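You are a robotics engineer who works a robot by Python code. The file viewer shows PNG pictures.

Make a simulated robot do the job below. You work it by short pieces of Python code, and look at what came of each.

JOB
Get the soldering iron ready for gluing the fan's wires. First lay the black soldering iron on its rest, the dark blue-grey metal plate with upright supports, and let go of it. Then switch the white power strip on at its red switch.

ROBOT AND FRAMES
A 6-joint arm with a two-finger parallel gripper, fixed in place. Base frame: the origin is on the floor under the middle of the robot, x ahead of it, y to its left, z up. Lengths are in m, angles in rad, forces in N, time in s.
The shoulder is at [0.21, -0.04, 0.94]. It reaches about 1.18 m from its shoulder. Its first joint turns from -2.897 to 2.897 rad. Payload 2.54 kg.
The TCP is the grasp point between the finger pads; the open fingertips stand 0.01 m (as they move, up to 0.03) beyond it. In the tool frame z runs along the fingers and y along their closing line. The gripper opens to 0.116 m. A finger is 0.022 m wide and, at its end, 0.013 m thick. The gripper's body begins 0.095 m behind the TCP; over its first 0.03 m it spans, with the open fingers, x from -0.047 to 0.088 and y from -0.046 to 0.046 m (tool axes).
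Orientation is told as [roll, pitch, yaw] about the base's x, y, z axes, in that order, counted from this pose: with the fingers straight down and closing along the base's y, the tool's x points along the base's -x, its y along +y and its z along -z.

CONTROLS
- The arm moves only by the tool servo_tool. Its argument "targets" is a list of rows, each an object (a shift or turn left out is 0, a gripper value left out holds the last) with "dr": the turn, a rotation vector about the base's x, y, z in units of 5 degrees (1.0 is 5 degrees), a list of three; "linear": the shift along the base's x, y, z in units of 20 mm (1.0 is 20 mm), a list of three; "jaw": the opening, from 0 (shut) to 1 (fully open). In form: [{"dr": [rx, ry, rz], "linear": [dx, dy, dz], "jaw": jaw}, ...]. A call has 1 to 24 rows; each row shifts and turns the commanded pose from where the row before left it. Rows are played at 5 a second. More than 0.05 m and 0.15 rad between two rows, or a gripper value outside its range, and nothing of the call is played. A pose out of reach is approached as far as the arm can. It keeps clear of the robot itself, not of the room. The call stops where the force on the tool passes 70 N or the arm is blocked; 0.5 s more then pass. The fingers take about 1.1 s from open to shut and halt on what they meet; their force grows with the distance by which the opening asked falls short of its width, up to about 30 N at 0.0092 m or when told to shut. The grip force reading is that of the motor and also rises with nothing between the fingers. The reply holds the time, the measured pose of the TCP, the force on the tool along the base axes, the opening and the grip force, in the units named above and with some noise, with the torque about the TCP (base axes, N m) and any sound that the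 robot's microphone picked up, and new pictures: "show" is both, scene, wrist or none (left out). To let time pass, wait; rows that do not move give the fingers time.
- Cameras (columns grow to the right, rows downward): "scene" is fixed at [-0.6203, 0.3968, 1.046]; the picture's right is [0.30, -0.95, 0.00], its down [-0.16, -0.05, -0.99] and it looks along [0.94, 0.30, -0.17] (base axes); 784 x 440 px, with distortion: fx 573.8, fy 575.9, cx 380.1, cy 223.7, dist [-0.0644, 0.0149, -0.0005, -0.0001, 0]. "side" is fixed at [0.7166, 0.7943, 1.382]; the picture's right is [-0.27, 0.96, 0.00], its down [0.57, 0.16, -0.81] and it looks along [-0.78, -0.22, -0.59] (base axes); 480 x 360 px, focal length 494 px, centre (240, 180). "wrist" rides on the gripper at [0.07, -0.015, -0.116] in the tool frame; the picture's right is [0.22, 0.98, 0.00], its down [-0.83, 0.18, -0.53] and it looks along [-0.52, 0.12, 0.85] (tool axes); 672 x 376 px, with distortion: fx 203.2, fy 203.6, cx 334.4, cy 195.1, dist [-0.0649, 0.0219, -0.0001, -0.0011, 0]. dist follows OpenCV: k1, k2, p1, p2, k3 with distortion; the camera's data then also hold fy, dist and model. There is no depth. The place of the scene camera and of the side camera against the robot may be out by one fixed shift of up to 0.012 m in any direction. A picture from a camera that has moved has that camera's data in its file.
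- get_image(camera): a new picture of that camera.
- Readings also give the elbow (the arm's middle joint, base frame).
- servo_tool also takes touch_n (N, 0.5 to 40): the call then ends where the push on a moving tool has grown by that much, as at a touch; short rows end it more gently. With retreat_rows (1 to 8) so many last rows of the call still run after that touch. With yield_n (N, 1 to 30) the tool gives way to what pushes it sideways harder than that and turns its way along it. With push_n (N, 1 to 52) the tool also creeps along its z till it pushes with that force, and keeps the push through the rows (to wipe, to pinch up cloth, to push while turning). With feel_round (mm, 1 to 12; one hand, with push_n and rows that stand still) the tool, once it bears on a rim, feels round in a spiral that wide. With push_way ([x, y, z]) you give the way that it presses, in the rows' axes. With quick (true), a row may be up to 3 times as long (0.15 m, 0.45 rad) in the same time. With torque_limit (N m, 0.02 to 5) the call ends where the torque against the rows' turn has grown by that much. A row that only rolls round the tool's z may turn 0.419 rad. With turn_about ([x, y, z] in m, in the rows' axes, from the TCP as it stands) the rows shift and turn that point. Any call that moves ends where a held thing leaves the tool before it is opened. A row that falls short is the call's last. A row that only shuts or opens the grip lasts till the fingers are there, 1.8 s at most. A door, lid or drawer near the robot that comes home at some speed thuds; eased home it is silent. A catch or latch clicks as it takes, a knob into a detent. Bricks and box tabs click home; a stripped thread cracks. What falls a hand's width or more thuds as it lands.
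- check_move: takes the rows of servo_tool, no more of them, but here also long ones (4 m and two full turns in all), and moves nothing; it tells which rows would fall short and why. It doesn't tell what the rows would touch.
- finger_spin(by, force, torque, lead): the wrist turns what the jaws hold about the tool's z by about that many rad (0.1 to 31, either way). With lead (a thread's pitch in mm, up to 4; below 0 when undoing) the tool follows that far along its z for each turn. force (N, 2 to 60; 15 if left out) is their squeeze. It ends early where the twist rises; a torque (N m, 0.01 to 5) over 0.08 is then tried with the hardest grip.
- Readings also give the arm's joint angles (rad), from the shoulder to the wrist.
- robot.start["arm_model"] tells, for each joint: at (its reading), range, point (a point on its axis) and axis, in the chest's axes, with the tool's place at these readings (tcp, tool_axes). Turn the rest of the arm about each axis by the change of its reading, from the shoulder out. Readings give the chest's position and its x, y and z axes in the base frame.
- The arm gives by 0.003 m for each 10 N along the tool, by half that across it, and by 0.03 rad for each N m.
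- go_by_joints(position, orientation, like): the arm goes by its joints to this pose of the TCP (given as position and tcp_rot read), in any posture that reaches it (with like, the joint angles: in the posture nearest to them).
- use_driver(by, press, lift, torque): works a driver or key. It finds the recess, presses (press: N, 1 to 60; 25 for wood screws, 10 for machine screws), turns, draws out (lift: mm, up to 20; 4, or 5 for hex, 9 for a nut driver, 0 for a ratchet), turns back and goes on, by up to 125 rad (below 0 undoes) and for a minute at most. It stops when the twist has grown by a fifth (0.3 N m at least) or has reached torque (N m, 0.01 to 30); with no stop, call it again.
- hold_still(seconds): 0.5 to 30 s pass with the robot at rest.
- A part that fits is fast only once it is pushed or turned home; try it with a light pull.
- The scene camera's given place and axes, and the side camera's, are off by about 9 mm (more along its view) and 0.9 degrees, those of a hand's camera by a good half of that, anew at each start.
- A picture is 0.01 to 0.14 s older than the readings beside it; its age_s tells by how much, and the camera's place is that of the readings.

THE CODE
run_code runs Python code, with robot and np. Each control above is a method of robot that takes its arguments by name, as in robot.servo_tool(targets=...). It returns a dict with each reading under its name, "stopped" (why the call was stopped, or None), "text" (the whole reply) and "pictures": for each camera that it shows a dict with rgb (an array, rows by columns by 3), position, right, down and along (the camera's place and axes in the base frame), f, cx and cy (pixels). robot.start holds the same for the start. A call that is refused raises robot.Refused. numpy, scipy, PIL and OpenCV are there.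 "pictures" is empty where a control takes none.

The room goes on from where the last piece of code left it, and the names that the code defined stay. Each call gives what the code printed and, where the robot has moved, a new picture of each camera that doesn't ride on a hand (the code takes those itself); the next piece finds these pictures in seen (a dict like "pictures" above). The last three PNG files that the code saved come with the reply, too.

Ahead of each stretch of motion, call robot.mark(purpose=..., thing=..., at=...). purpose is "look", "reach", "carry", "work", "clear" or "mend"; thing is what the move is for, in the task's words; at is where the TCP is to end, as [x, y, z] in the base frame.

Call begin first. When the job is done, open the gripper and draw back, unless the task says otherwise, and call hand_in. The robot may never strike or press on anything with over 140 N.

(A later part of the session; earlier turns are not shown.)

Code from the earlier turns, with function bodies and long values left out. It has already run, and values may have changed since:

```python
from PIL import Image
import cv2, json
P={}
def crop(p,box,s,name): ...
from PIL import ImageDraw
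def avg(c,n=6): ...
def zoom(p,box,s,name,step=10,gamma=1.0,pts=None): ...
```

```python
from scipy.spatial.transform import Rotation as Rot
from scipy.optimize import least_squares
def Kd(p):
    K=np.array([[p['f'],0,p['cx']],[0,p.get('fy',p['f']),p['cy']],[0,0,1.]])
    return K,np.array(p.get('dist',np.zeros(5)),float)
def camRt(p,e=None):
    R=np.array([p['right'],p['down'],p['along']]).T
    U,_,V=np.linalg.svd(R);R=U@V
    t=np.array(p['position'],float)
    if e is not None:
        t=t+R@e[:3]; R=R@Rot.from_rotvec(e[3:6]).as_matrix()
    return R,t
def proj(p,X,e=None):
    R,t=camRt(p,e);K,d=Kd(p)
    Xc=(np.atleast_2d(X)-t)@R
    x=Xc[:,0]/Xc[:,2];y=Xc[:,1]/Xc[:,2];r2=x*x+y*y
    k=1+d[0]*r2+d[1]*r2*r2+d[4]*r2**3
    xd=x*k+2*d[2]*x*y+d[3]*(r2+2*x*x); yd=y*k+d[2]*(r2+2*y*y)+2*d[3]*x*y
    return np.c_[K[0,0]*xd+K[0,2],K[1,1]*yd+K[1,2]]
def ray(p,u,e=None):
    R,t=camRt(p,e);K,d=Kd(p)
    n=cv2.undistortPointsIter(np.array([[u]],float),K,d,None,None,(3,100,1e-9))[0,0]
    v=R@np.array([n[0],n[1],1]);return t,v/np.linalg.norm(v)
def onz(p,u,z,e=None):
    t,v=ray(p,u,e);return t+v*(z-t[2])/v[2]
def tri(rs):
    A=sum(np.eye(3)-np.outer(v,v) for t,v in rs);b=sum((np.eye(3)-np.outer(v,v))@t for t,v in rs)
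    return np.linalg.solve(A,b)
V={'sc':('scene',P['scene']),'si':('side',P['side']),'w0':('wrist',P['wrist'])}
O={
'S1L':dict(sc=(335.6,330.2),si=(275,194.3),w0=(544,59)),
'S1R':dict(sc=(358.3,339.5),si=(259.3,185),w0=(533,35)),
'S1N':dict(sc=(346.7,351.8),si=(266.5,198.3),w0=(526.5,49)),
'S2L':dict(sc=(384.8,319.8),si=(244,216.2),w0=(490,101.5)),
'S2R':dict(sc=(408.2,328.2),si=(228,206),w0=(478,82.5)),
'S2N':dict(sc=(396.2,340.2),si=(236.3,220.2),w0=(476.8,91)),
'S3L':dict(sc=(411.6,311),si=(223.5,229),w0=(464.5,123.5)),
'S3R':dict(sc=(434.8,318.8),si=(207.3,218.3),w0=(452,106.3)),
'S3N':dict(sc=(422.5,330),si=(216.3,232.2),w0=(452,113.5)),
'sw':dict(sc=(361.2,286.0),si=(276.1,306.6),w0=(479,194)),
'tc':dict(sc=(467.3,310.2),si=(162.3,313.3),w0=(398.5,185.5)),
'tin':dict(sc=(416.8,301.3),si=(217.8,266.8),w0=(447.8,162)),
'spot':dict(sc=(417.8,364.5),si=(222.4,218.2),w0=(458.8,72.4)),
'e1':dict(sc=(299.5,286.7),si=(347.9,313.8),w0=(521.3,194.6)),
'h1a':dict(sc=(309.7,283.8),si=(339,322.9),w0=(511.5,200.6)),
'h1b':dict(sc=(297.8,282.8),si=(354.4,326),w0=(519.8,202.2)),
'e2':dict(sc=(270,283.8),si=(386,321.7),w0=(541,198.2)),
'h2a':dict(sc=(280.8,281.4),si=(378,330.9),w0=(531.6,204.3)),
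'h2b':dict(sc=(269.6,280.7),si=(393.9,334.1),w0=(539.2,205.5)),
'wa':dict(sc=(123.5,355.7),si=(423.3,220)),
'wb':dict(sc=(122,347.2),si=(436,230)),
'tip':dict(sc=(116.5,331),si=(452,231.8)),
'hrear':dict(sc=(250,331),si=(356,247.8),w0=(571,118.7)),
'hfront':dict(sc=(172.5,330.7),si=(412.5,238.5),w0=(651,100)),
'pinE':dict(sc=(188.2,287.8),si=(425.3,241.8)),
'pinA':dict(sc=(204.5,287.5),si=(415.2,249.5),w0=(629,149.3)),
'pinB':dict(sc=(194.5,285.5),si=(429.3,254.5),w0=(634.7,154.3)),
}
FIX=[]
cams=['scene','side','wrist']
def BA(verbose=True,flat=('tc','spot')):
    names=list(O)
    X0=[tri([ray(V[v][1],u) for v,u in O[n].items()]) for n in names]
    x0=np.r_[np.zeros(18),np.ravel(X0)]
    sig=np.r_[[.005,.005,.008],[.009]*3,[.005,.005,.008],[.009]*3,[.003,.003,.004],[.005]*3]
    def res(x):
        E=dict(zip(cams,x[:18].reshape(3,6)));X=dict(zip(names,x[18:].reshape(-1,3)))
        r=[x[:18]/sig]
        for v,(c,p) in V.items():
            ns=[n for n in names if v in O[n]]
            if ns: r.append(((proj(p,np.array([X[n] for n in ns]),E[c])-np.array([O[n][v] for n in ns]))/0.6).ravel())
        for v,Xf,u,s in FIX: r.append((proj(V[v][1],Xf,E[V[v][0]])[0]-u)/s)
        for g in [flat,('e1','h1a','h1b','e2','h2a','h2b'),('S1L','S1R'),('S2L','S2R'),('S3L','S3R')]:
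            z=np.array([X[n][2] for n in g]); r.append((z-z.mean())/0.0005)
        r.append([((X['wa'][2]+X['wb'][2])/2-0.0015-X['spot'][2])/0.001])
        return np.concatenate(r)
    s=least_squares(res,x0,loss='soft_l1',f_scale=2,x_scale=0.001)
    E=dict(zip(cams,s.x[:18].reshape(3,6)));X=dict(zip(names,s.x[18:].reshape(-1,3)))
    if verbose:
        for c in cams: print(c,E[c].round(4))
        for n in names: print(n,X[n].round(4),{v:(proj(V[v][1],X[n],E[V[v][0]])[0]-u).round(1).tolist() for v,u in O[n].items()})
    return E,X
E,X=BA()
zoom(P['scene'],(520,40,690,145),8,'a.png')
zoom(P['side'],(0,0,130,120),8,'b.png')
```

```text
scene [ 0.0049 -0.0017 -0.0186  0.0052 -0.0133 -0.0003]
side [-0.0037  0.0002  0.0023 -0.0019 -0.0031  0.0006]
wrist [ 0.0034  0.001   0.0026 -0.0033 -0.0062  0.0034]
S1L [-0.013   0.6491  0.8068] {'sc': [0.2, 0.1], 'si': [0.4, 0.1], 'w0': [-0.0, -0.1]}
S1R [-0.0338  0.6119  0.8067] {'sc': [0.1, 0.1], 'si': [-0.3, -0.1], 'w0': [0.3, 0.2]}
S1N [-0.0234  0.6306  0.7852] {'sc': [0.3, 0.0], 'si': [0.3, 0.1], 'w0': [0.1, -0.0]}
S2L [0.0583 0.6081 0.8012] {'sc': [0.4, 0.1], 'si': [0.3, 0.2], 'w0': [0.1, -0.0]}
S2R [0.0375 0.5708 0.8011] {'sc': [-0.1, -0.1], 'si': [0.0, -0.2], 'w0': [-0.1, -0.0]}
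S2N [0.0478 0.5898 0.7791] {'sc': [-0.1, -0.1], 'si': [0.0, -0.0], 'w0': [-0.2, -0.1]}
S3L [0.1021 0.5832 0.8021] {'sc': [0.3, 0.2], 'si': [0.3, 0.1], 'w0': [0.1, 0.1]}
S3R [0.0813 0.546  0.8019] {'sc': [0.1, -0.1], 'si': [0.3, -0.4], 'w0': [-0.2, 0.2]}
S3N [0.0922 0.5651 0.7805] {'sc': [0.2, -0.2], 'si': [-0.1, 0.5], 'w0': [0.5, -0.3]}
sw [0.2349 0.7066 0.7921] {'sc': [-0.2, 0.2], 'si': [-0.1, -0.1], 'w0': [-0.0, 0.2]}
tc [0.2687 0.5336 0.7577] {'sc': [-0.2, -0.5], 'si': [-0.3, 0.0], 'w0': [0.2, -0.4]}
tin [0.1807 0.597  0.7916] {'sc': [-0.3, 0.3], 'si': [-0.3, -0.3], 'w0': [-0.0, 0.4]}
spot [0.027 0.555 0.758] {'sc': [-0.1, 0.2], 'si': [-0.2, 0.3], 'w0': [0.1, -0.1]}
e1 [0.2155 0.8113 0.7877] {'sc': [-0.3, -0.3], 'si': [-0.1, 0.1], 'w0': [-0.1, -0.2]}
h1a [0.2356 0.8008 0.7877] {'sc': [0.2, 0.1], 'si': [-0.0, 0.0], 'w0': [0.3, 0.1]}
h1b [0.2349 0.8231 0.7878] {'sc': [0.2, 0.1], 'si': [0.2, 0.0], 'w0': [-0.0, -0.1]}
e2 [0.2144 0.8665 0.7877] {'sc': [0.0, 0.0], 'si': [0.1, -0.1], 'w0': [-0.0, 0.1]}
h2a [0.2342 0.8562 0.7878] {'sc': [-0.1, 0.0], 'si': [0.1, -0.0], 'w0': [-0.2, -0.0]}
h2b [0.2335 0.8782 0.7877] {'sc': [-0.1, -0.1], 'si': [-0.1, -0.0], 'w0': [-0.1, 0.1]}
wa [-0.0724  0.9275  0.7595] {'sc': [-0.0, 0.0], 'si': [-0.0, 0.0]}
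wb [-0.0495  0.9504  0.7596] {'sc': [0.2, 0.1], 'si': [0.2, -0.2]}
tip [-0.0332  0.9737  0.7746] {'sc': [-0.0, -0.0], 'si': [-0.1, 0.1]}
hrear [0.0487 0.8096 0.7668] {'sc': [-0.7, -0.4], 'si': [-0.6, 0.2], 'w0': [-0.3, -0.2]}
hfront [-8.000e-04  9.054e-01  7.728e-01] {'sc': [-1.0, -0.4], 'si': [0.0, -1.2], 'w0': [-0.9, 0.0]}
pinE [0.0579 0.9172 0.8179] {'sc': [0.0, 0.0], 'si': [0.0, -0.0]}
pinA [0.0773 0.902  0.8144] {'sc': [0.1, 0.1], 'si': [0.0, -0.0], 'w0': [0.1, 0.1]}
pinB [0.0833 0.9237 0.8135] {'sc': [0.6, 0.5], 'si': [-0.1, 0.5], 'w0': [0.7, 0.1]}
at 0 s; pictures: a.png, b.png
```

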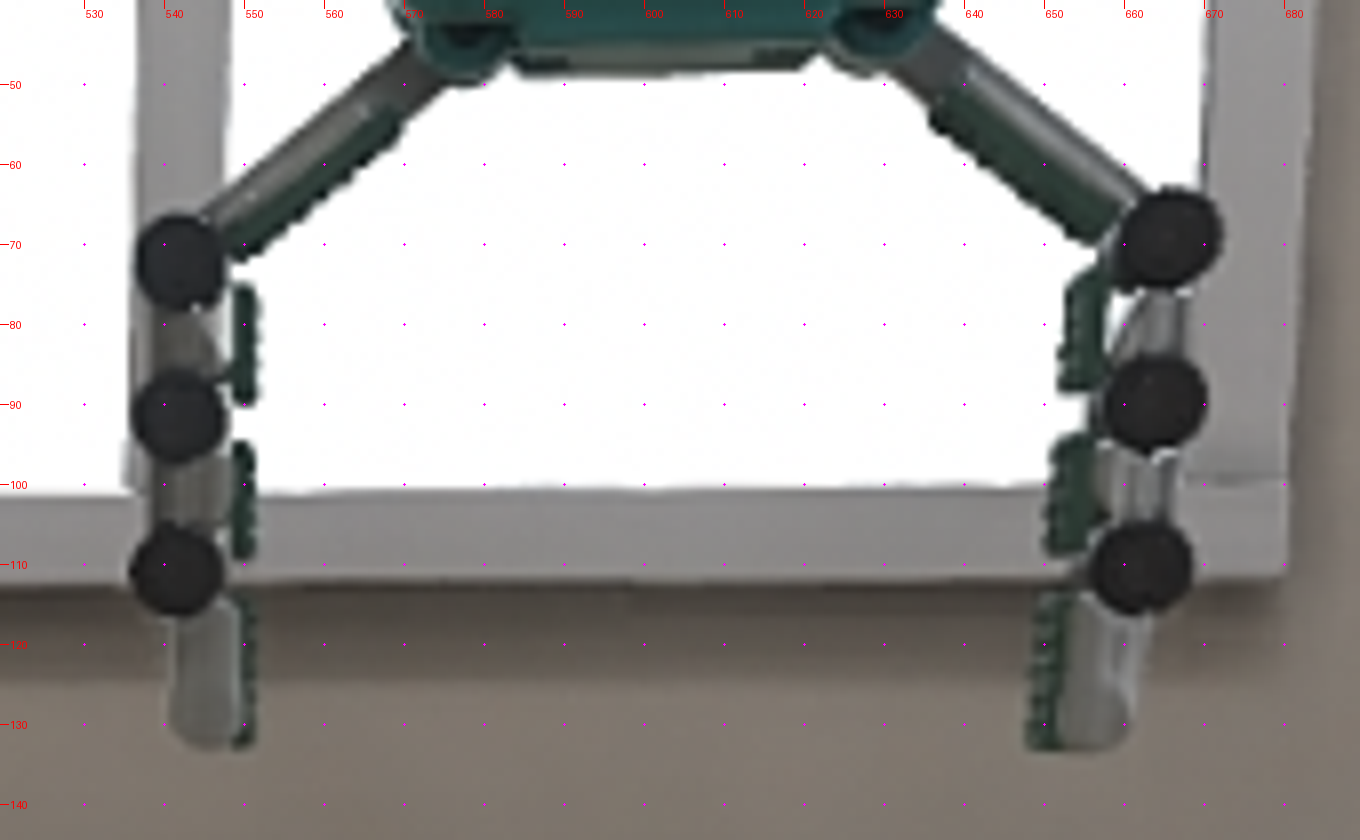

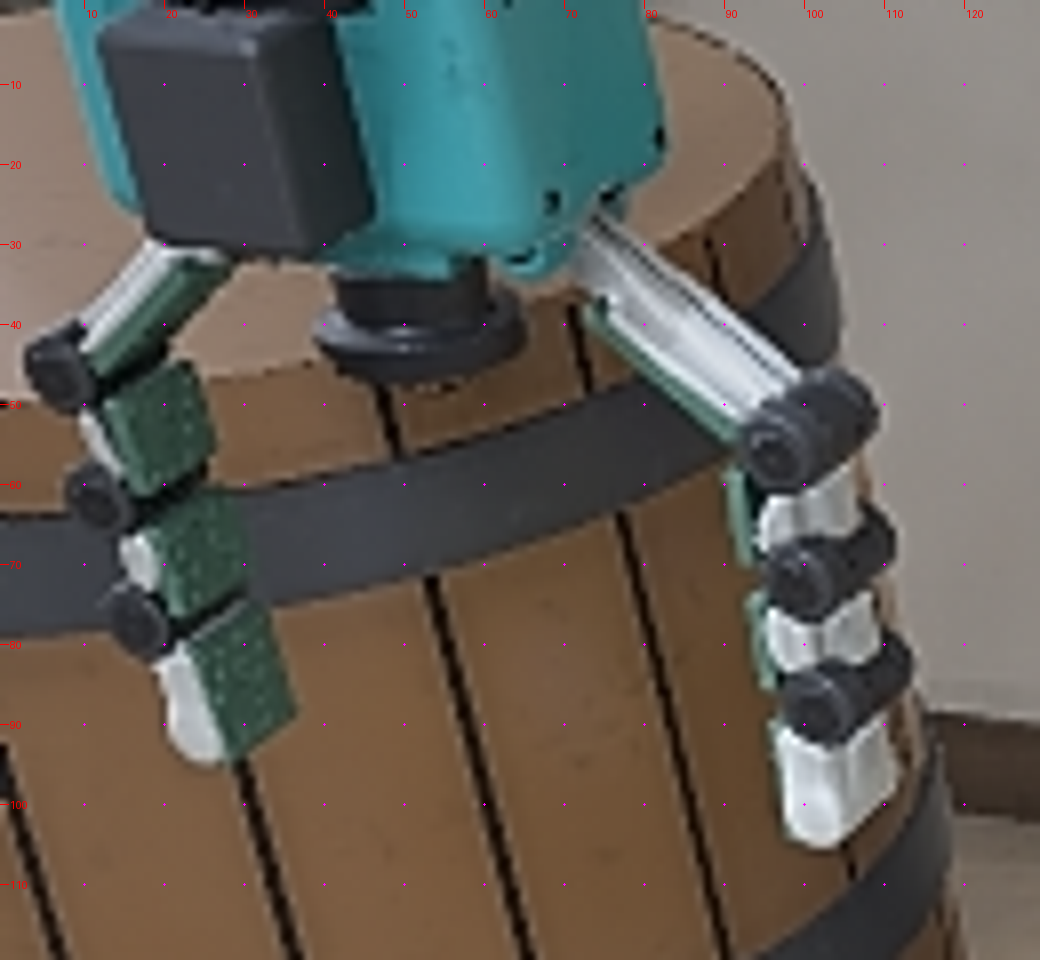

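```python
R0=np.diag([-1.,1,-1])
def toolR(rpy): return Rot.from_euler('xyz',rpy).as_matrix()@R0
rs=[robot.get_image(camera='wrist') for i in range(1)]
print(rs[0]['text'])
p0=np.array(robot.start['position']);T0=toolR(robot.start['tcp_rot'])
def tp(x,y,z=0.01): return p0+T0@np.array([x,y,z])
FIX=[('sc',tp(-.011,.058),(551.5,133),1),('sc',tp(-.011,-.058),(647.7,133),1),
('si',tp(-.011,-.058),(28.7,94.3),1),('si',tp(.011,-.058),(36.7,88.5),1),('si',tp(-.011,.058),(97.7,104),1),
('w0',tp(.011,-.058),(250,152.5),1.5),('w0',tp(-.011,-.058),(249.7,182.5),1.5),('w0',tp(.011,.058),(421,185.5),1.5),('w0',tp(-.011,.058),(408,210),1.5)]
for v,Xf,u,s in FIX: print(v,(proj(V[v][1],Xf,E[V[v][0]])[0]-u).round(1))
E,X=BA(False)
for v,Xf,u,s in FIX: print(v,(proj(V[v][1],Xf,E[V[v][0]])[0]-u).round(1))
print(E)
for n in ['S1N','S2N','S3N','sw','spot','tc','tip','hrear','hfront','e1','pinE']: print(n,X[n].round(4))
# cup and tools
cup=onz(P['scene'],(162,313),X['spot'][2],E['scene']);print('cup',cup)
for u in [(178,170),(131,183),(128,250),(150,250)]:
    t,v=ray(P['scene'],u,E['scene']); print(u,[(t+v*(x-t[0])/v[0]).round(3) for x in (cup[0]-.04,cup[0])])
print('wall',onz(P['scene'],(100,326),X['spot'][2],E['scene']))
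a=X['tip']-X['hrear'];a/=np.linalg.norm(a);ang=np.arctan2(a[1],a[0]);print(np.degrees(ang))
G=X['hrear']+a*0.042;print(G)
yaw=ang-np.pi
H=np.r_[G[:2],0.87]
print(robot.check_move(targets=[dict(linear=((H-p0)/.02).tolist(),dr=[0,0,np.degrees(yaw)/5]),dict(linear=[0,0,-4])])['text'])
```

```text
taken
sc [ 0.3 -0.3]
sc [-0.9  0.4]
si [-1.4 -0.3]
si [-0.7 -0.7]
si [-1.7 -0.3]
w0 [-1.7 -0.7]
w0 [-1.2 -1.4]
w0 [-5.8 -0.6]
w0 [-4.7 -0.6]
sc [-0.6 -0.6]
sc [-1.1  0.2]
si [-0.2  0.1]
si [ 0.4 -0.4]
si [-0.4 -0.1]
w0 [-0.4 -0.2]
w0 [ 0.2 -0.5]
w0 [-1.5 -0.2]
w0 [-0.8  0.1]
{'scene': array([ 0.0077825 , -0.00254163, -0.01303   ,  0.00489931, -0.01339658,
       -0.00051452]), 'side': array([-5.20992194e-03,  5.28922761e-05,  3.56374987e-03, -2.16850996e-03,
       -4.39135193e-03,  2.98295936e-03]), 'wrist': array([ 0.00104453,  0.00026085,  0.00516087, -0.00417894, -0.00462675,
        0.00739251])}
S1N [-0.0208  0.6281  0.7863]
S2N [0.0499 0.5874 0.7803]
S3N [0.094  0.5628 0.7817]
sw [0.2363 0.7038 0.7929]
spot [0.0292 0.5529 0.7593]
tc [0.2696 0.5313 0.7589]
tip [-0.0299  0.9699  0.7755]
hrear [0.0512 0.8065 0.7679]
hfront [0.0021 0.9019 0.774 ]
e1 [0.2173 0.8081 0.7886]
pinE [0.0606 0.9136 0.8186]
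cup [0.09745414 0.99597104 0.75926711]
(178, 170) [array([0.057, 0.917, 0.993]), array([0.097, 0.948, 0.99 ])]
(131, 183) [array([0.057, 1.003, 0.972]), array([0.097, 1.039, 0.968])]
(128, 250) [array([0.057, 1.018, 0.869]), array([0.097, 1.055, 0.859])]
(150, 250) [array([0.057, 0.976, 0.872]), array([0.097, 1.011, 0.862])]
wall [0.0142721  1.0440984  0.75926711]
116.39194626795465
[0.0325743  0.84405637 0.76965507]
every row is in reach
at 0 s; pictures: scene, side
```

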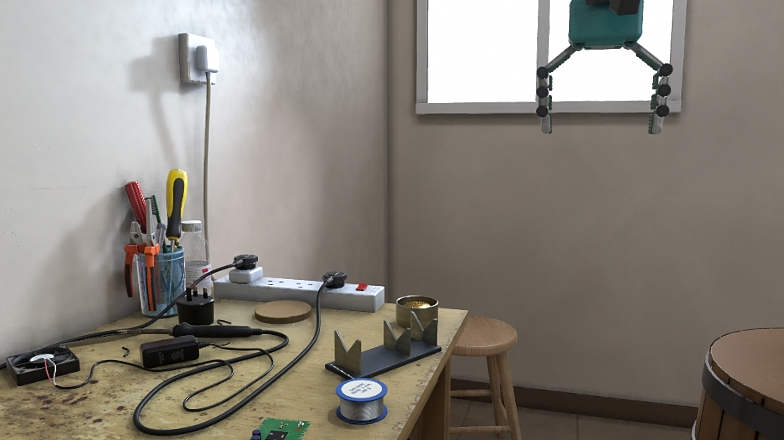

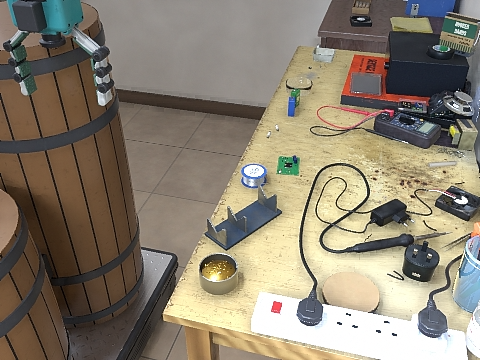

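```python
LOG=[]
def state(r):
    global cur
    cur=r; LOG.append(r); print(r['text'])
    return r
def path_rows(ctrl,Ra,Rb,n,jaw=None,rot_span=(0,1)):
    # Bezier through control points, eased in time
    ctrl=np.array(ctrl,float)
    def bez(s):
        q=ctrl.copy()
        while len(q)>1: q=q[:-1]*(1-s)+q[1:]*s
        return q[0]
    ss=np.linspace(0,1,400);pts=np.array([bez(s) for s in ss])
    L=np.r_[0,np.cumsum(np.linalg.norm(np.diff(pts,axis=0),axis=1))]
    t=(np.arange(n)+.5)/n; w=np.sin(np.pi/2*np.minimum(1,np.minimum(t,1-t)/.3)); f=np.r_[0,np.cumsum(w)]/w.sum()
    Q=np.array([[np.interp(x*L[-1],L,pts[:,k]) for k in range(3)] for x in f])
    rv=Rot.from_matrix(Rb@Ra.T).as_rotvec()
    g=np.clip((f-rot_span[0])/(rot_span[1]-rot_span[0]),0,1)
    rows=[]
    for i in range(n):
        r=dict(linear=((Q[i+1]-Q[i])/.02).tolist(),dr=(np.degrees(rv)*(g[i+1]-g[i])/5).tolist())
        if jaw is not None: r['jaw']=jaw
        rows.append(r)
    return rows
H=np.r_[G[:2],0.85];RG=toolR([0,0,yaw])
rows=path_rows([p0,H+[0,-0.02,0.13],H],T0,RG,18,jaw=0.36,rot_span=(0,.9))
print(max(np.linalg.norm(r['linear'])*.02 for r in rows))
ck=robot.check_move(targets=rows)['text'];print(ck)
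if 'every row' in ck:
    robot.mark(purpose='reach',thing='black soldering iron',at=[float(G[0]),float(G[1]),0.792])
    state(robot.servo_tool(targets=rows))
    V['w1']=('wrist',avg('wrist'));S1=avg('scene');D1=avg('side')
    zoom(V['w1'][1],(0,0,672,376),2,'a.png',step=50,pts=proj(V['w1'][1],np.array(list(X.values())),E['wrist']))
```

```text
0.04020108472870614
every row is in reach
clock: 4.6
position: [0.0326, 0.844, 0.8512]
tcp_rot: [-0.004, 0.0, -1.108]
ft_force: [-0.4, 0.7, 1.0]
wrist_torque: [0.01, 0.01, 0.02]
finger_gap: 0.0412
finger_force: 0.1
joint angles: [-1.768, 1.138, 0.0, 1.641, 0.003, 1.569, 2.876]
elbow: [0.1315, 0.3558, 1.125]
joints allow a turn about the tool's z of: [0.0, -5.76]
chest position: [0.21, 0.0015, 0.9381]
chest axes: [[1.0, 0.0, -0.0003], [0.0, 1.0, -0.0024], [0.0003, 0.0024, 1.0]]
at 5 s; pictures: scene, side, a.png
```

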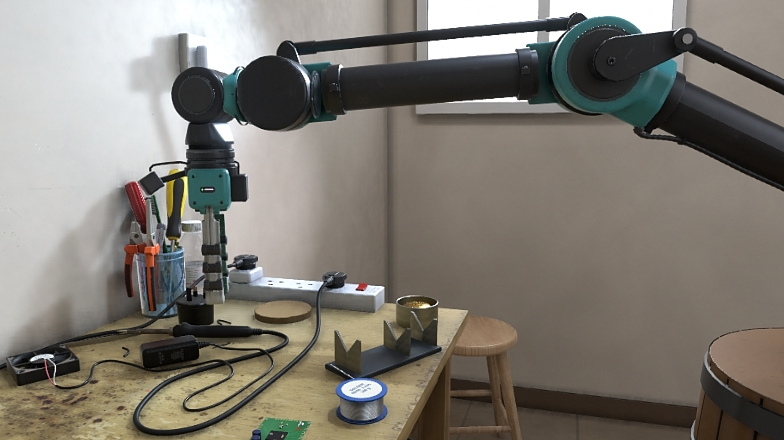

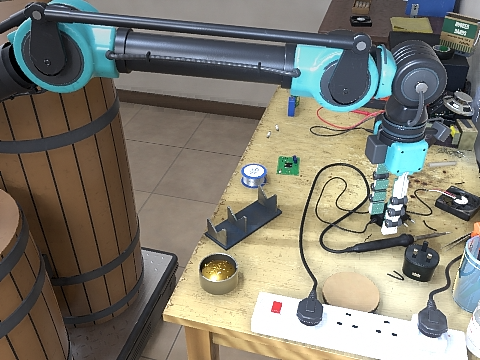

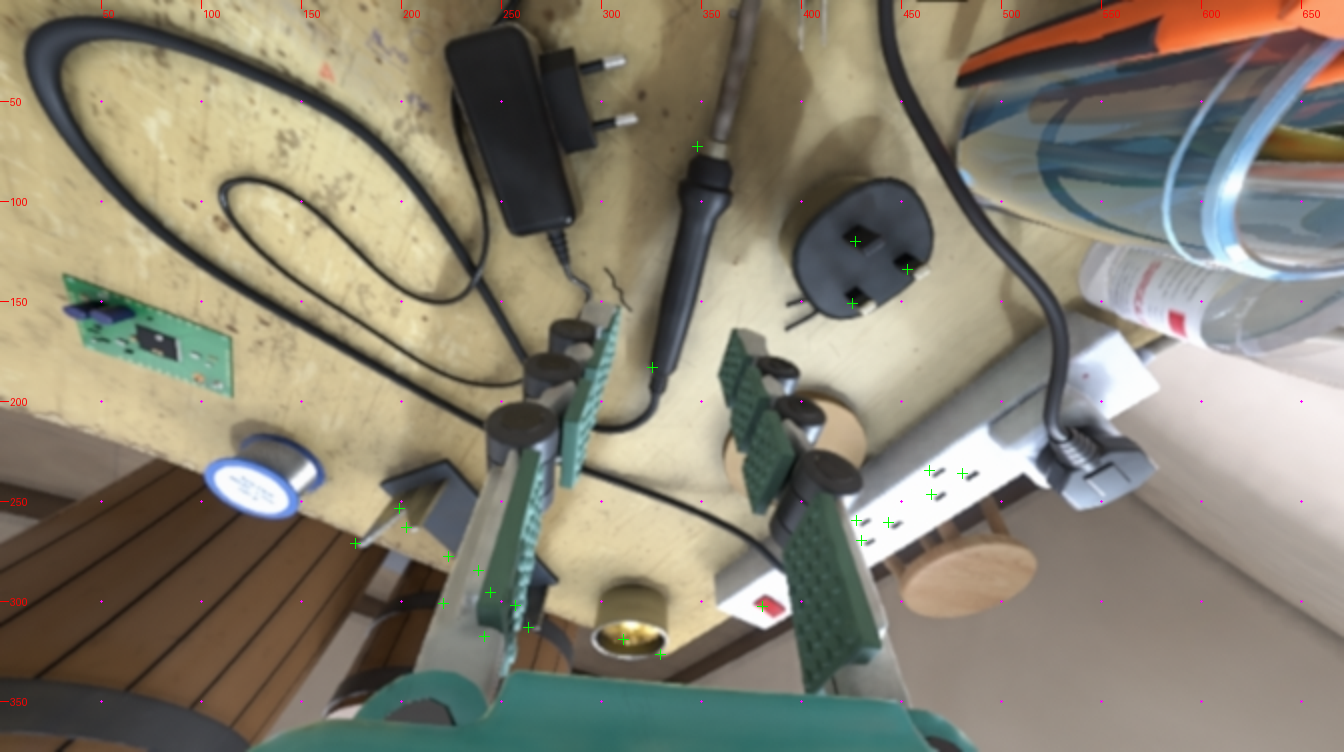

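```python
zoom(V['w1'][1],(280,0,490,220),6,'a.png',gamma=.8)
zoom(V['w1'][1],(160,210,510,345),4,'b.png')
zoom(S1,(165,230,275,345),9,'c.png',gamma=.8)
```

```text
at 5 s; pictures: a.png, b.png, c.png
```

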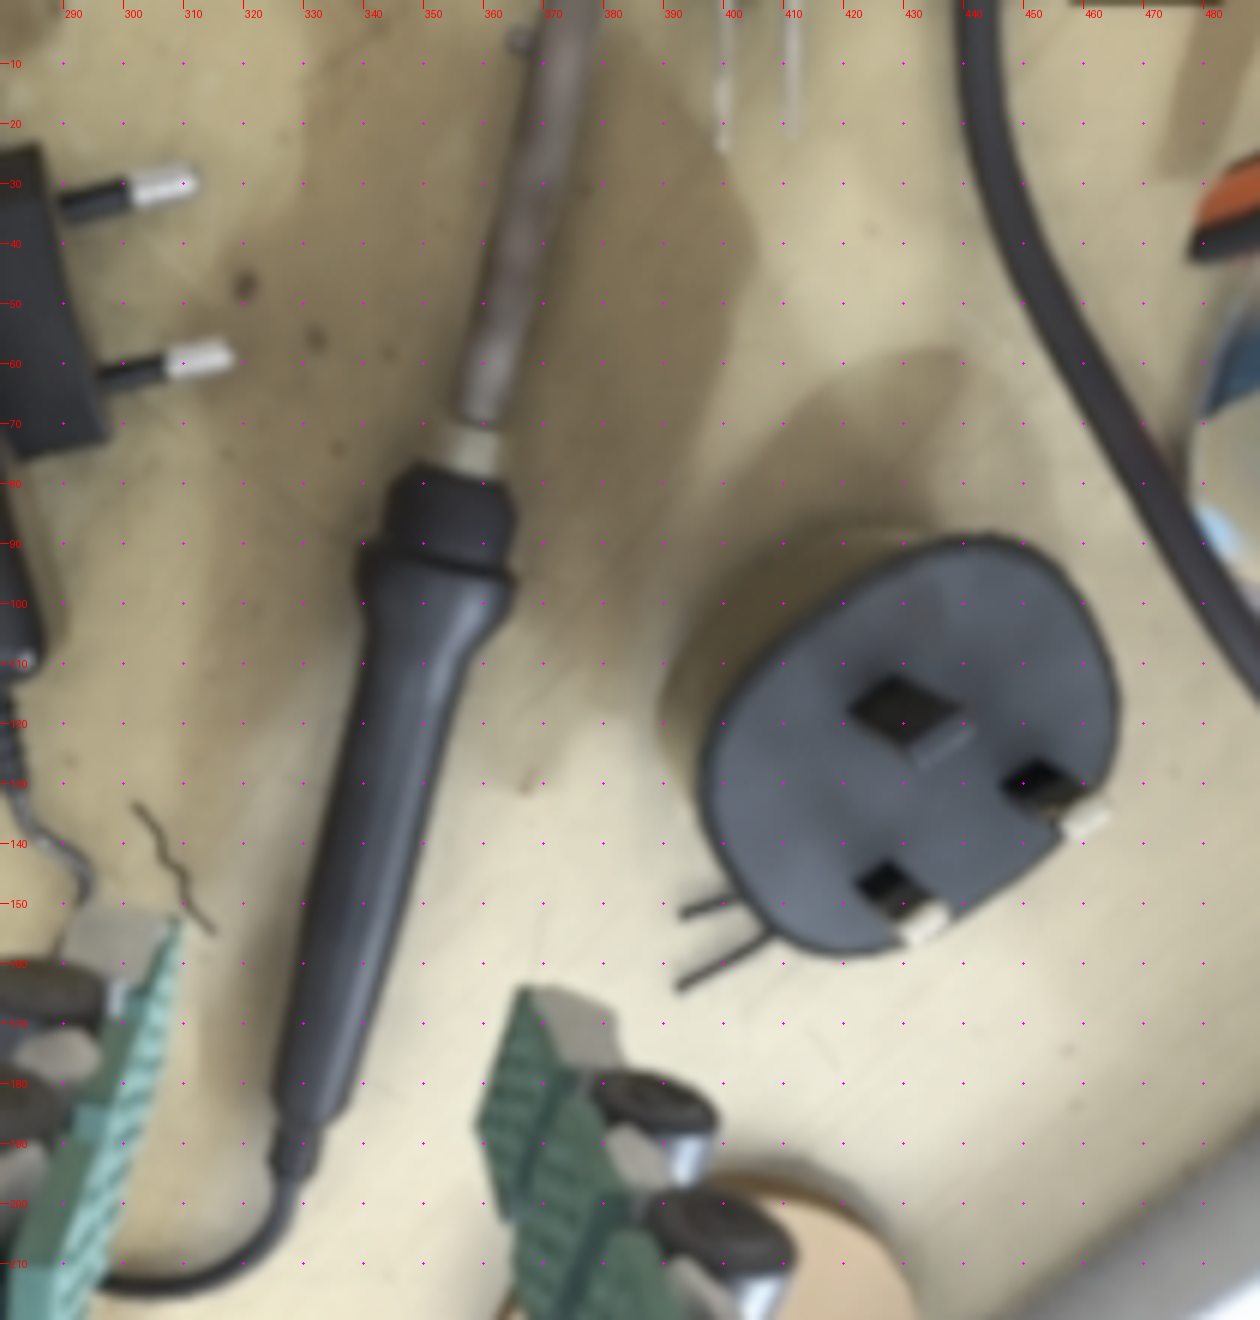

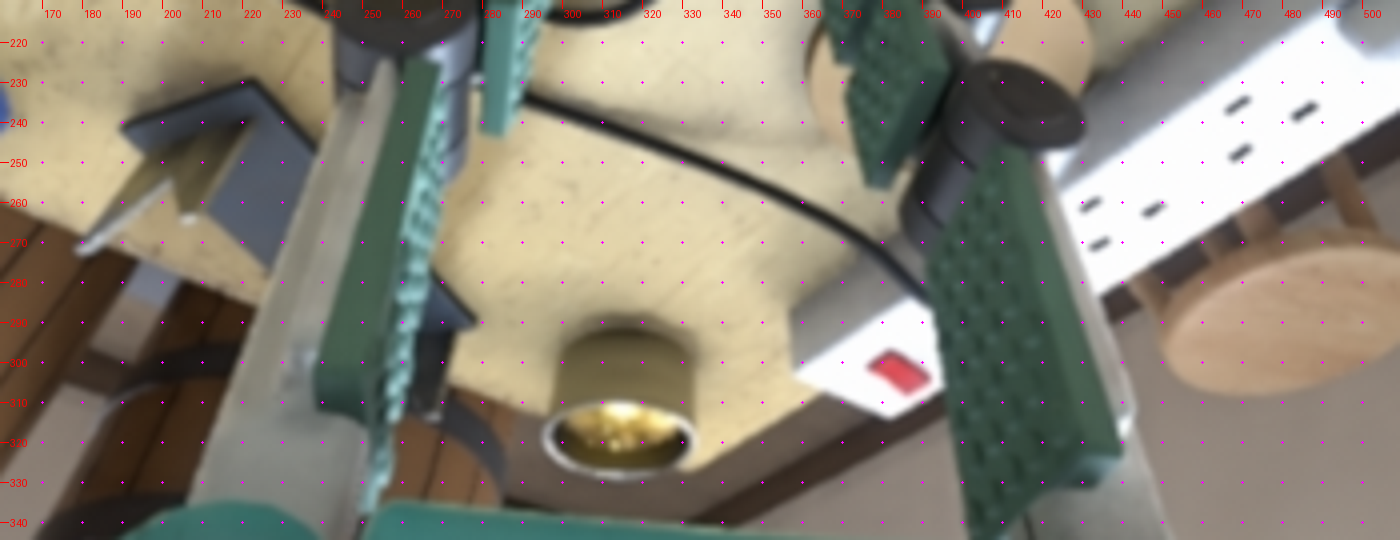

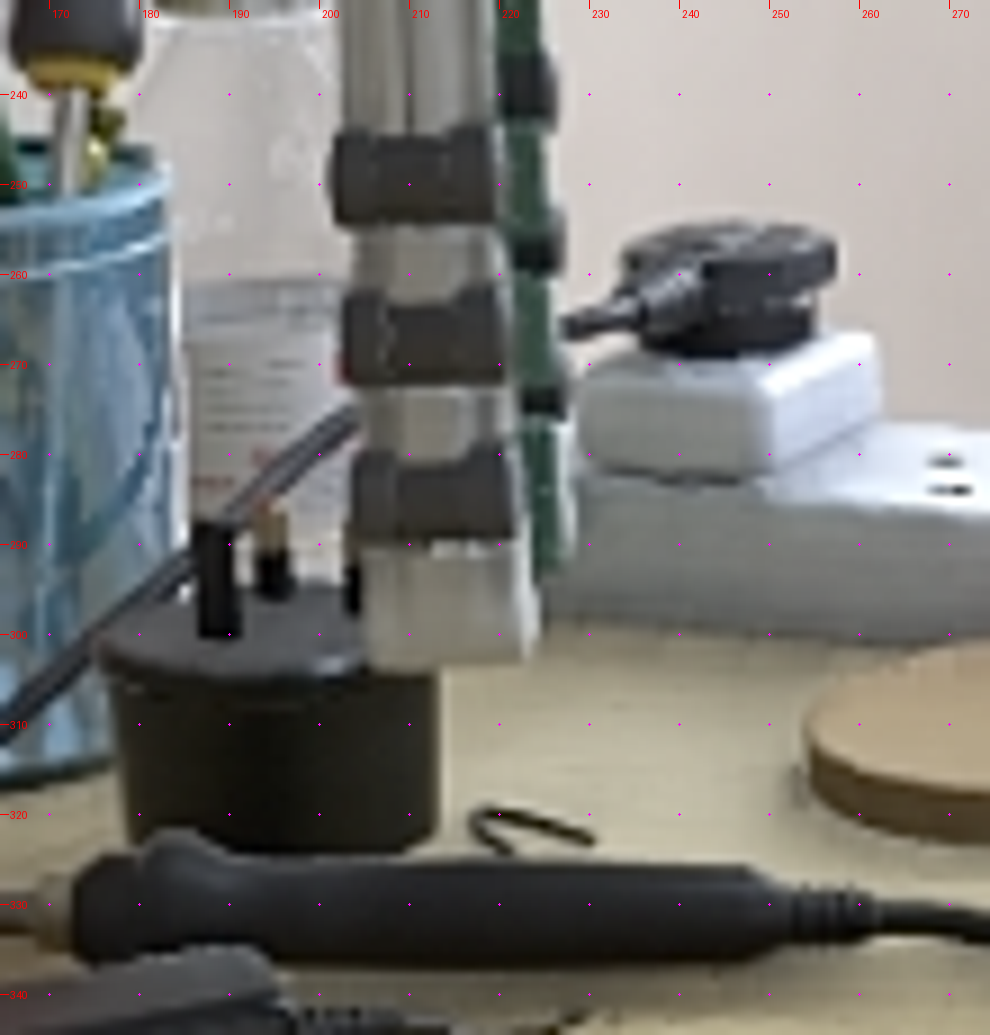

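```python
for n,u in dict(hrear=(330.7,183.5),hfront=(356.2,77.5),pinE=(436.2,123),pinA=(433.6,153.5),pinB=(460.2,136.2),
  e2=(468.9,235.6),h2b=(485.5,237.2),h2a=(469.7,247.6),e1=(432.2,260.5),h1b=(447.9,261.9),h1a=(434.2,270.4),sw=(384.2,302.4),tin=(314.5,319.5),S1N=(201.5,255),S1R=(179.5,271.5),S1L=(206.3,264.2),S3L=(267.3,313.3)).items(): O[n]['w1']=u
O['ep1']=dict(si=(413.3,221.6),w1=(312,29.8)); O['ep2']=dict(si=(406.6,225.2),w1=(318.2,58.5))
O['sn1']=dict(si=(371.2,233.7),w0=(605.2,89),w1=(301.7,133.5),sc=(212.7,347.3)); O['sn2']=dict(w0=(587,102),w1=(315.2,155),sc=(229.2,342))
O['dot']=dict(si=(409.9,230.3),w1=(320.3,47.2))
O['u1']=dict(si=(386.7,273.5),w0=(573.2,143),w1=(392.3,164.4),sc=(230.3,322.8)); O['u2']=dict(si=(393,270.6),w0=(582,139.3),w1=(392.7,152))
E,X=BA(flat=('tc','spot','dot'))
p1=np.array(cur['position']);T1=toolR(cur['tcp_rot'])
def tool(Xw,p=None,T=None): return (Xw-p1)@T1
print('cam in tool',tool(V['w1'][1]['position']), (V['w0'][1]['position']-p0)@T0)
for n in ['hrear','hfront','tip']: print(n,tool(X[n]).round(4))
g=cur['finger_gap']/2
for z in (0.025,0.03):
  for x,y in [(.011,-g),(.011,g),(-.011,g)]:
    print(z,proj(V['w1'][1],p1+T1@[x,y,z],E['wrist']).round(1),proj(S1,p1+T1@[x,y,z],E['scene']).round(1),proj(D1,p1+T1@[x,y,z],E['side']).round(1))
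pts=np.array([p1+T1@[x,y,0.03] for x in (-.011,.011) for y in (-g,g)])
zoom(D1,(350,160,430,255),10,'a.png',pts=proj(D1,pts,E['side']))
zoom(S1,(165,230,275,345),9,'c.png',gamma=.8,pts=proj(S1,pts,E['scene']))
```

```text
scene [ 0.0043 -0.0009 -0.0098  0.0083 -0.0088  0.0028]
side [-0.0077 -0.     -0.0007 -0.004  -0.0005  0.0066]
wrist [ 0.0009 -0.0002  0.0057 -0.0084 -0.0057  0.0148]
S1L [-0.0072  0.6483  0.8081] {'sc': [0.2, 0.2], 'si': [0.2, 0.1], 'w0': [0.1, -0.2], 'w1': [0.2, 0.1]}
S1R [-0.0286  0.6112  0.8079] {'sc': [-0.0, 0.3], 'si': [-0.5, -0.1], 'w0': [0.6, -0.4], 'w1': [0.8, 0.5]}
S1N [-0.0179  0.6296  0.787 ] {'sc': [0.4, -0.1], 'si': [0.0, -0.1], 'w0': [0.4, -0.5], 'w1': [0.7, -0.1]}
S2L [0.0635 0.6071 0.8027] {'sc': [0.4, 0.2], 'si': [0.2, 0.2], 'w0': [0.3, 0.1]}
S2R [0.0424 0.57   0.8025] {'sc': [-0.0, -0.1], 'si': [-0.1, -0.1], 'w0': [0.0, 0.0]}
S2N [0.0529 0.589  0.7807] {'sc': [-0.1, -0.1], 'si': [-0.0, -0.0], 'w0': [-0.1, -0.1]}
S3L [0.1067 0.5821 0.8034] {'sc': [0.3, 0.5], 'si': [0.3, 0.2], 'w0': [0.3, 0.2], 'w1': [-0.1, 0.3]}
S3R [0.0857 0.545  0.8032] {'sc': [0.2, 0.0], 'si': [0.3, -0.3], 'w0': [-0.0, 0.2]}
S3N [0.0968 0.5641 0.7821] {'sc': [0.3, -0.1], 'si': [-0.1, 0.5], 'w0': [0.6, -0.2]}
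sw [0.2402 0.7046 0.7936] {'sc': [-0.2, 0.5], 'si': [-0.1, -0.0], 'w0': [0.1, 0.3], 'w1': [-0.0, 0.3]}
tc [0.2725 0.5317 0.7596] {'sc': [0.1, -0.4], 'si': [-0.1, -0.1], 'w0': [0.3, -0.1]}
tin [0.1854 0.5954 0.7934] {'sc': [-0.2, 0.3], 'si': [-0.3, -0.3], 'w0': [0.1, 0.7], 'w1': [-0.1, -0.2]}
spot [0.0321 0.5545 0.7599] {'sc': [-0.0, 0.0], 'si': [-0.2, 0.2], 'w0': [0.2, -0.1]}
e1 [0.2224 0.8093 0.79  ] {'sc': [-0.4, -0.4], 'si': [-0.1, 0.1], 'w0': [-0.1, 0.1], 'w1': [-0.2, 0.0]}
h1a [0.242  0.7985 0.79  ] {'sc': [0.1, 0.1], 'si': [-0.1, -0.0], 'w0': [0.3, 0.2], 'w1': [0.0, -0.0]}
h1b [0.2417 0.8207 0.7902] {'sc': [0.2, 0.0], 'si': [0.1, 0.0], 'w0': [-0.0, 0.0], 'w1': [-0.0, -0.2]}
e2 [0.2216 0.8643 0.7901] {'sc': [-0.1, 0.0], 'si': [0.1, -0.1], 'w0': [-0.1, 0.1], 'w1': [-0.1, 0.1]}
h2a [0.2411 0.8537 0.7902] {'sc': [-0.1, 0.0], 'si': [-0.0, -0.1], 'w0': [-0.2, -0.0], 'w1': [0.1, -0.1]}
h2b [0.2407 0.8757 0.7901] {'sc': [-0.2, -0.1], 'si': [-0.1, -0.0], 'w0': [-0.2, 0.1], 'w1': [-0.0, -0.1]}
wa [-0.0633  0.9265  0.7614] {'sc': [0.0, 0.0], 'si': [0.0, 0.0]}
wb [-0.0404  0.9492  0.7616] {'sc': [0.2, 0.2], 'si': [0.3, -0.2]}
tip [-0.024   0.9723  0.7766] {'sc': [-0.0, -0.0], 'si': [-0.0, 0.0]}
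hrear [0.0559 0.8087 0.7686] {'sc': [-1.2, -0.3], 'si': [-0.4, 0.3], 'w0': [-0.3, -0.1], 'w1': [-0.1, 0.2]}
hfront [0.009  0.9033 0.7762] {'sc': [-0.1, -1.6], 'si': [-0.3, -1.4], 'w0': [-1.8, 1.0], 'w1': [-0.4, -1.3]}
pinE [0.0667 0.9155 0.82  ] {'sc': [0.1, -0.2], 'si': [-0.0, 0.1], 'w1': [-0.1, -0.1]}
pinA [0.0854 0.9004 0.8167] {'sc': [-0.1, -0.2], 'si': [0.1, -0.1], 'w0': [-0.1, 0.3], 'w1': [-0.2, -0.1]}
pinB [0.091  0.9217 0.8157] {'sc': [0.4, 0.4], 'si': [-0.3, 0.2], 'w0': [0.4, 0.0], 'w1': [0.1, -0.0]}
ep1 [-0.0362  0.9063  0.7752] {'si': [0.5, 0.1], 'w1': [-0.1, 0.1]}
ep2 [-0.022   0.8944  0.7756] {'si': [0.5, 0.1], 'w1': [-0.2, 0.1]}
sn1 [0.0012 0.833  0.7609] {'si': [-0.2, -0.2], 'w0': [-0.0, -0.1], 'w1': [0.2, -0.0], 'sc': [-0.1, -0.0]}
sn2 [0.0248 0.8224 0.7609] {'w0': [0.1, 0.2], 'w1': [-0.0, 0.3], 'sc': [-0.3, 0.2]}
dot [-0.0264  0.9019  0.76  ] {'si': [-0.2, 0.5], 'w1': [-0.1, -0.1]}
u1 [0.0961 0.8652 0.7612] {'si': [0.2, 0.2], 'w0': [0.1, -0.1], 'w1': [-0.1, 0.1], 'sc': [0.0, -0.0]}
u2 [0.086  0.8753 0.7616] {'si': [0.3, -0.2], 'w0': [-0.2, -0.0], 'w1': [-0.0, 0.1]}
cam in tool [ 0.06908229 -0.01483193 -0.1155416 ] [ 0.06954949 -0.0165     -0.11639188]
hrear [-0.0419  0.0054  0.0826]
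hfront [0.0636 0.0056 0.075 ]
tip [0.1401 0.007  0.0746]
0.025 [[307.7 153.7]] [[205.9 298.3]] [[383.1 210. ]]
0.025 [[364.1 164.4]] [[210.1 290.2]] [[393.3 225.4]]
0.025 [[356.4 189.8]] [[225.8 289.6]] [[381.  227.1]]
0.03 [[308.5 151.1]] [[206.1 301.9]] [[382.6 212.2]]
0.03 [[363.2 161.6]] [[210.3 293.6]] [[392.7 227.6]]
0.03 [[355.8 186.5]] [[226. 293.]] [[380.5 229.3]]
at 5 s; pictures: a.png, c.png
```

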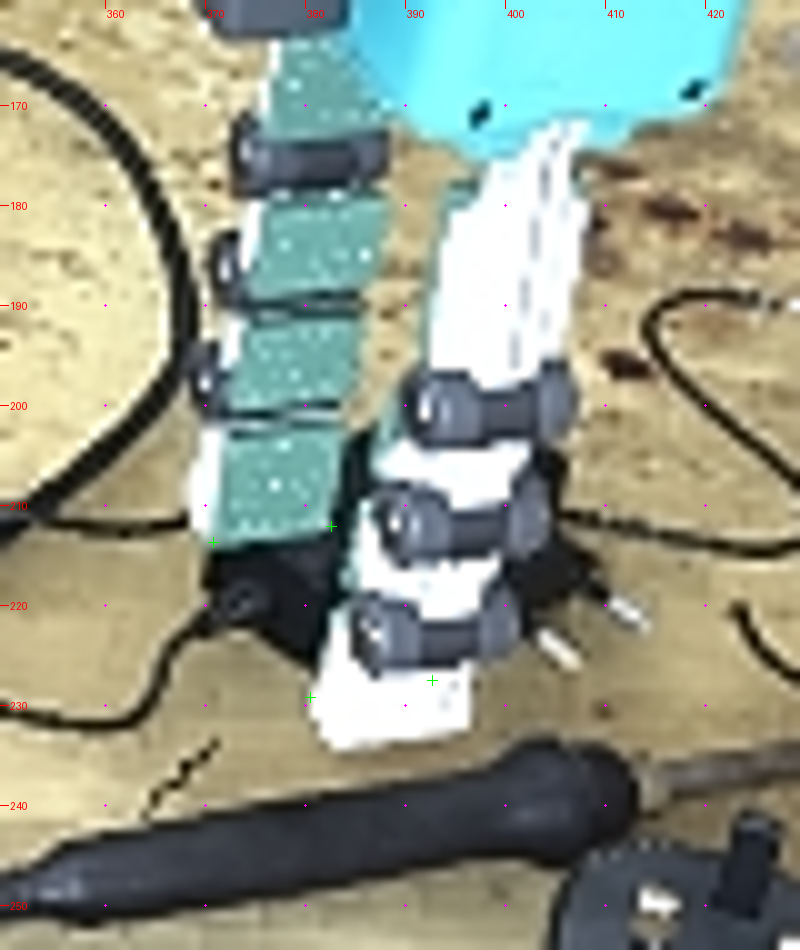

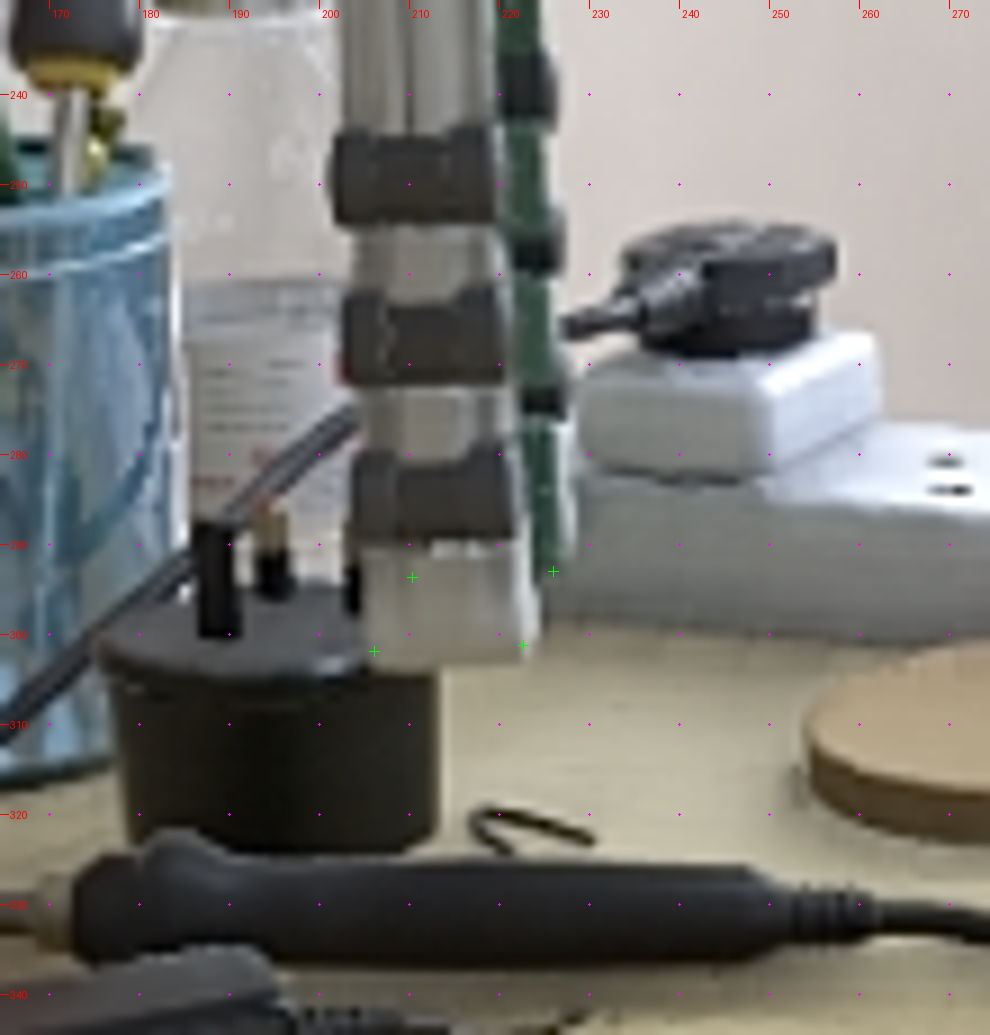

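```python
Gp=p1+RG@np.array([0.001,0.0047,0]);Gp[2]=0.7928
robot.mark(purpose='reach',thing='black soldering iron',at=Gp.tolist())
rows=path_rows([p1,np.r_[Gp[:2],0.83],Gp],RG,RG,6)
rows+=[dict(linear=[0,0,0]),dict(jaw=0.0)]
state(robot.servo_tool(targets=rows))
W2=avg('wrist');S2=avg('scene');D2=avg('side')
zoom(W2,(0,0,672,376),2,'a.png',step=50)
zoom(S2,(110,260,300,370),7,'b.png',gamma=.8)
```

```text
clock: 7.3
position: [0.0365, 0.8448, 0.7934]
tcp_rot: [0.001, -0.004, -1.108]
ft_force: [-0.9, -0.3, 1.3]
mean force: [0.08, 0.03, 0.13]
wrist_torque: [0.01, 0.02, 0.02]
finger_gap: 0.0165
finger_force: 29.7
joint angles: [-1.766, 1.18, 0.0, 1.747, -0.003, 1.571, 2.873]
elbow: [0.1303, 0.3627, 1.111]
joints allow a turn about the tool's z of: [0.0, -5.76]
chest position: [0.21, 0.0015, 0.9381]
chest axes: [[1.0, 0.0, -0.0003], [0.0, 1.0, -0.0024], [0.0003, 0.0024, 1.0]]
at 7 s; pictures: scene, side, a.png, b.png
```

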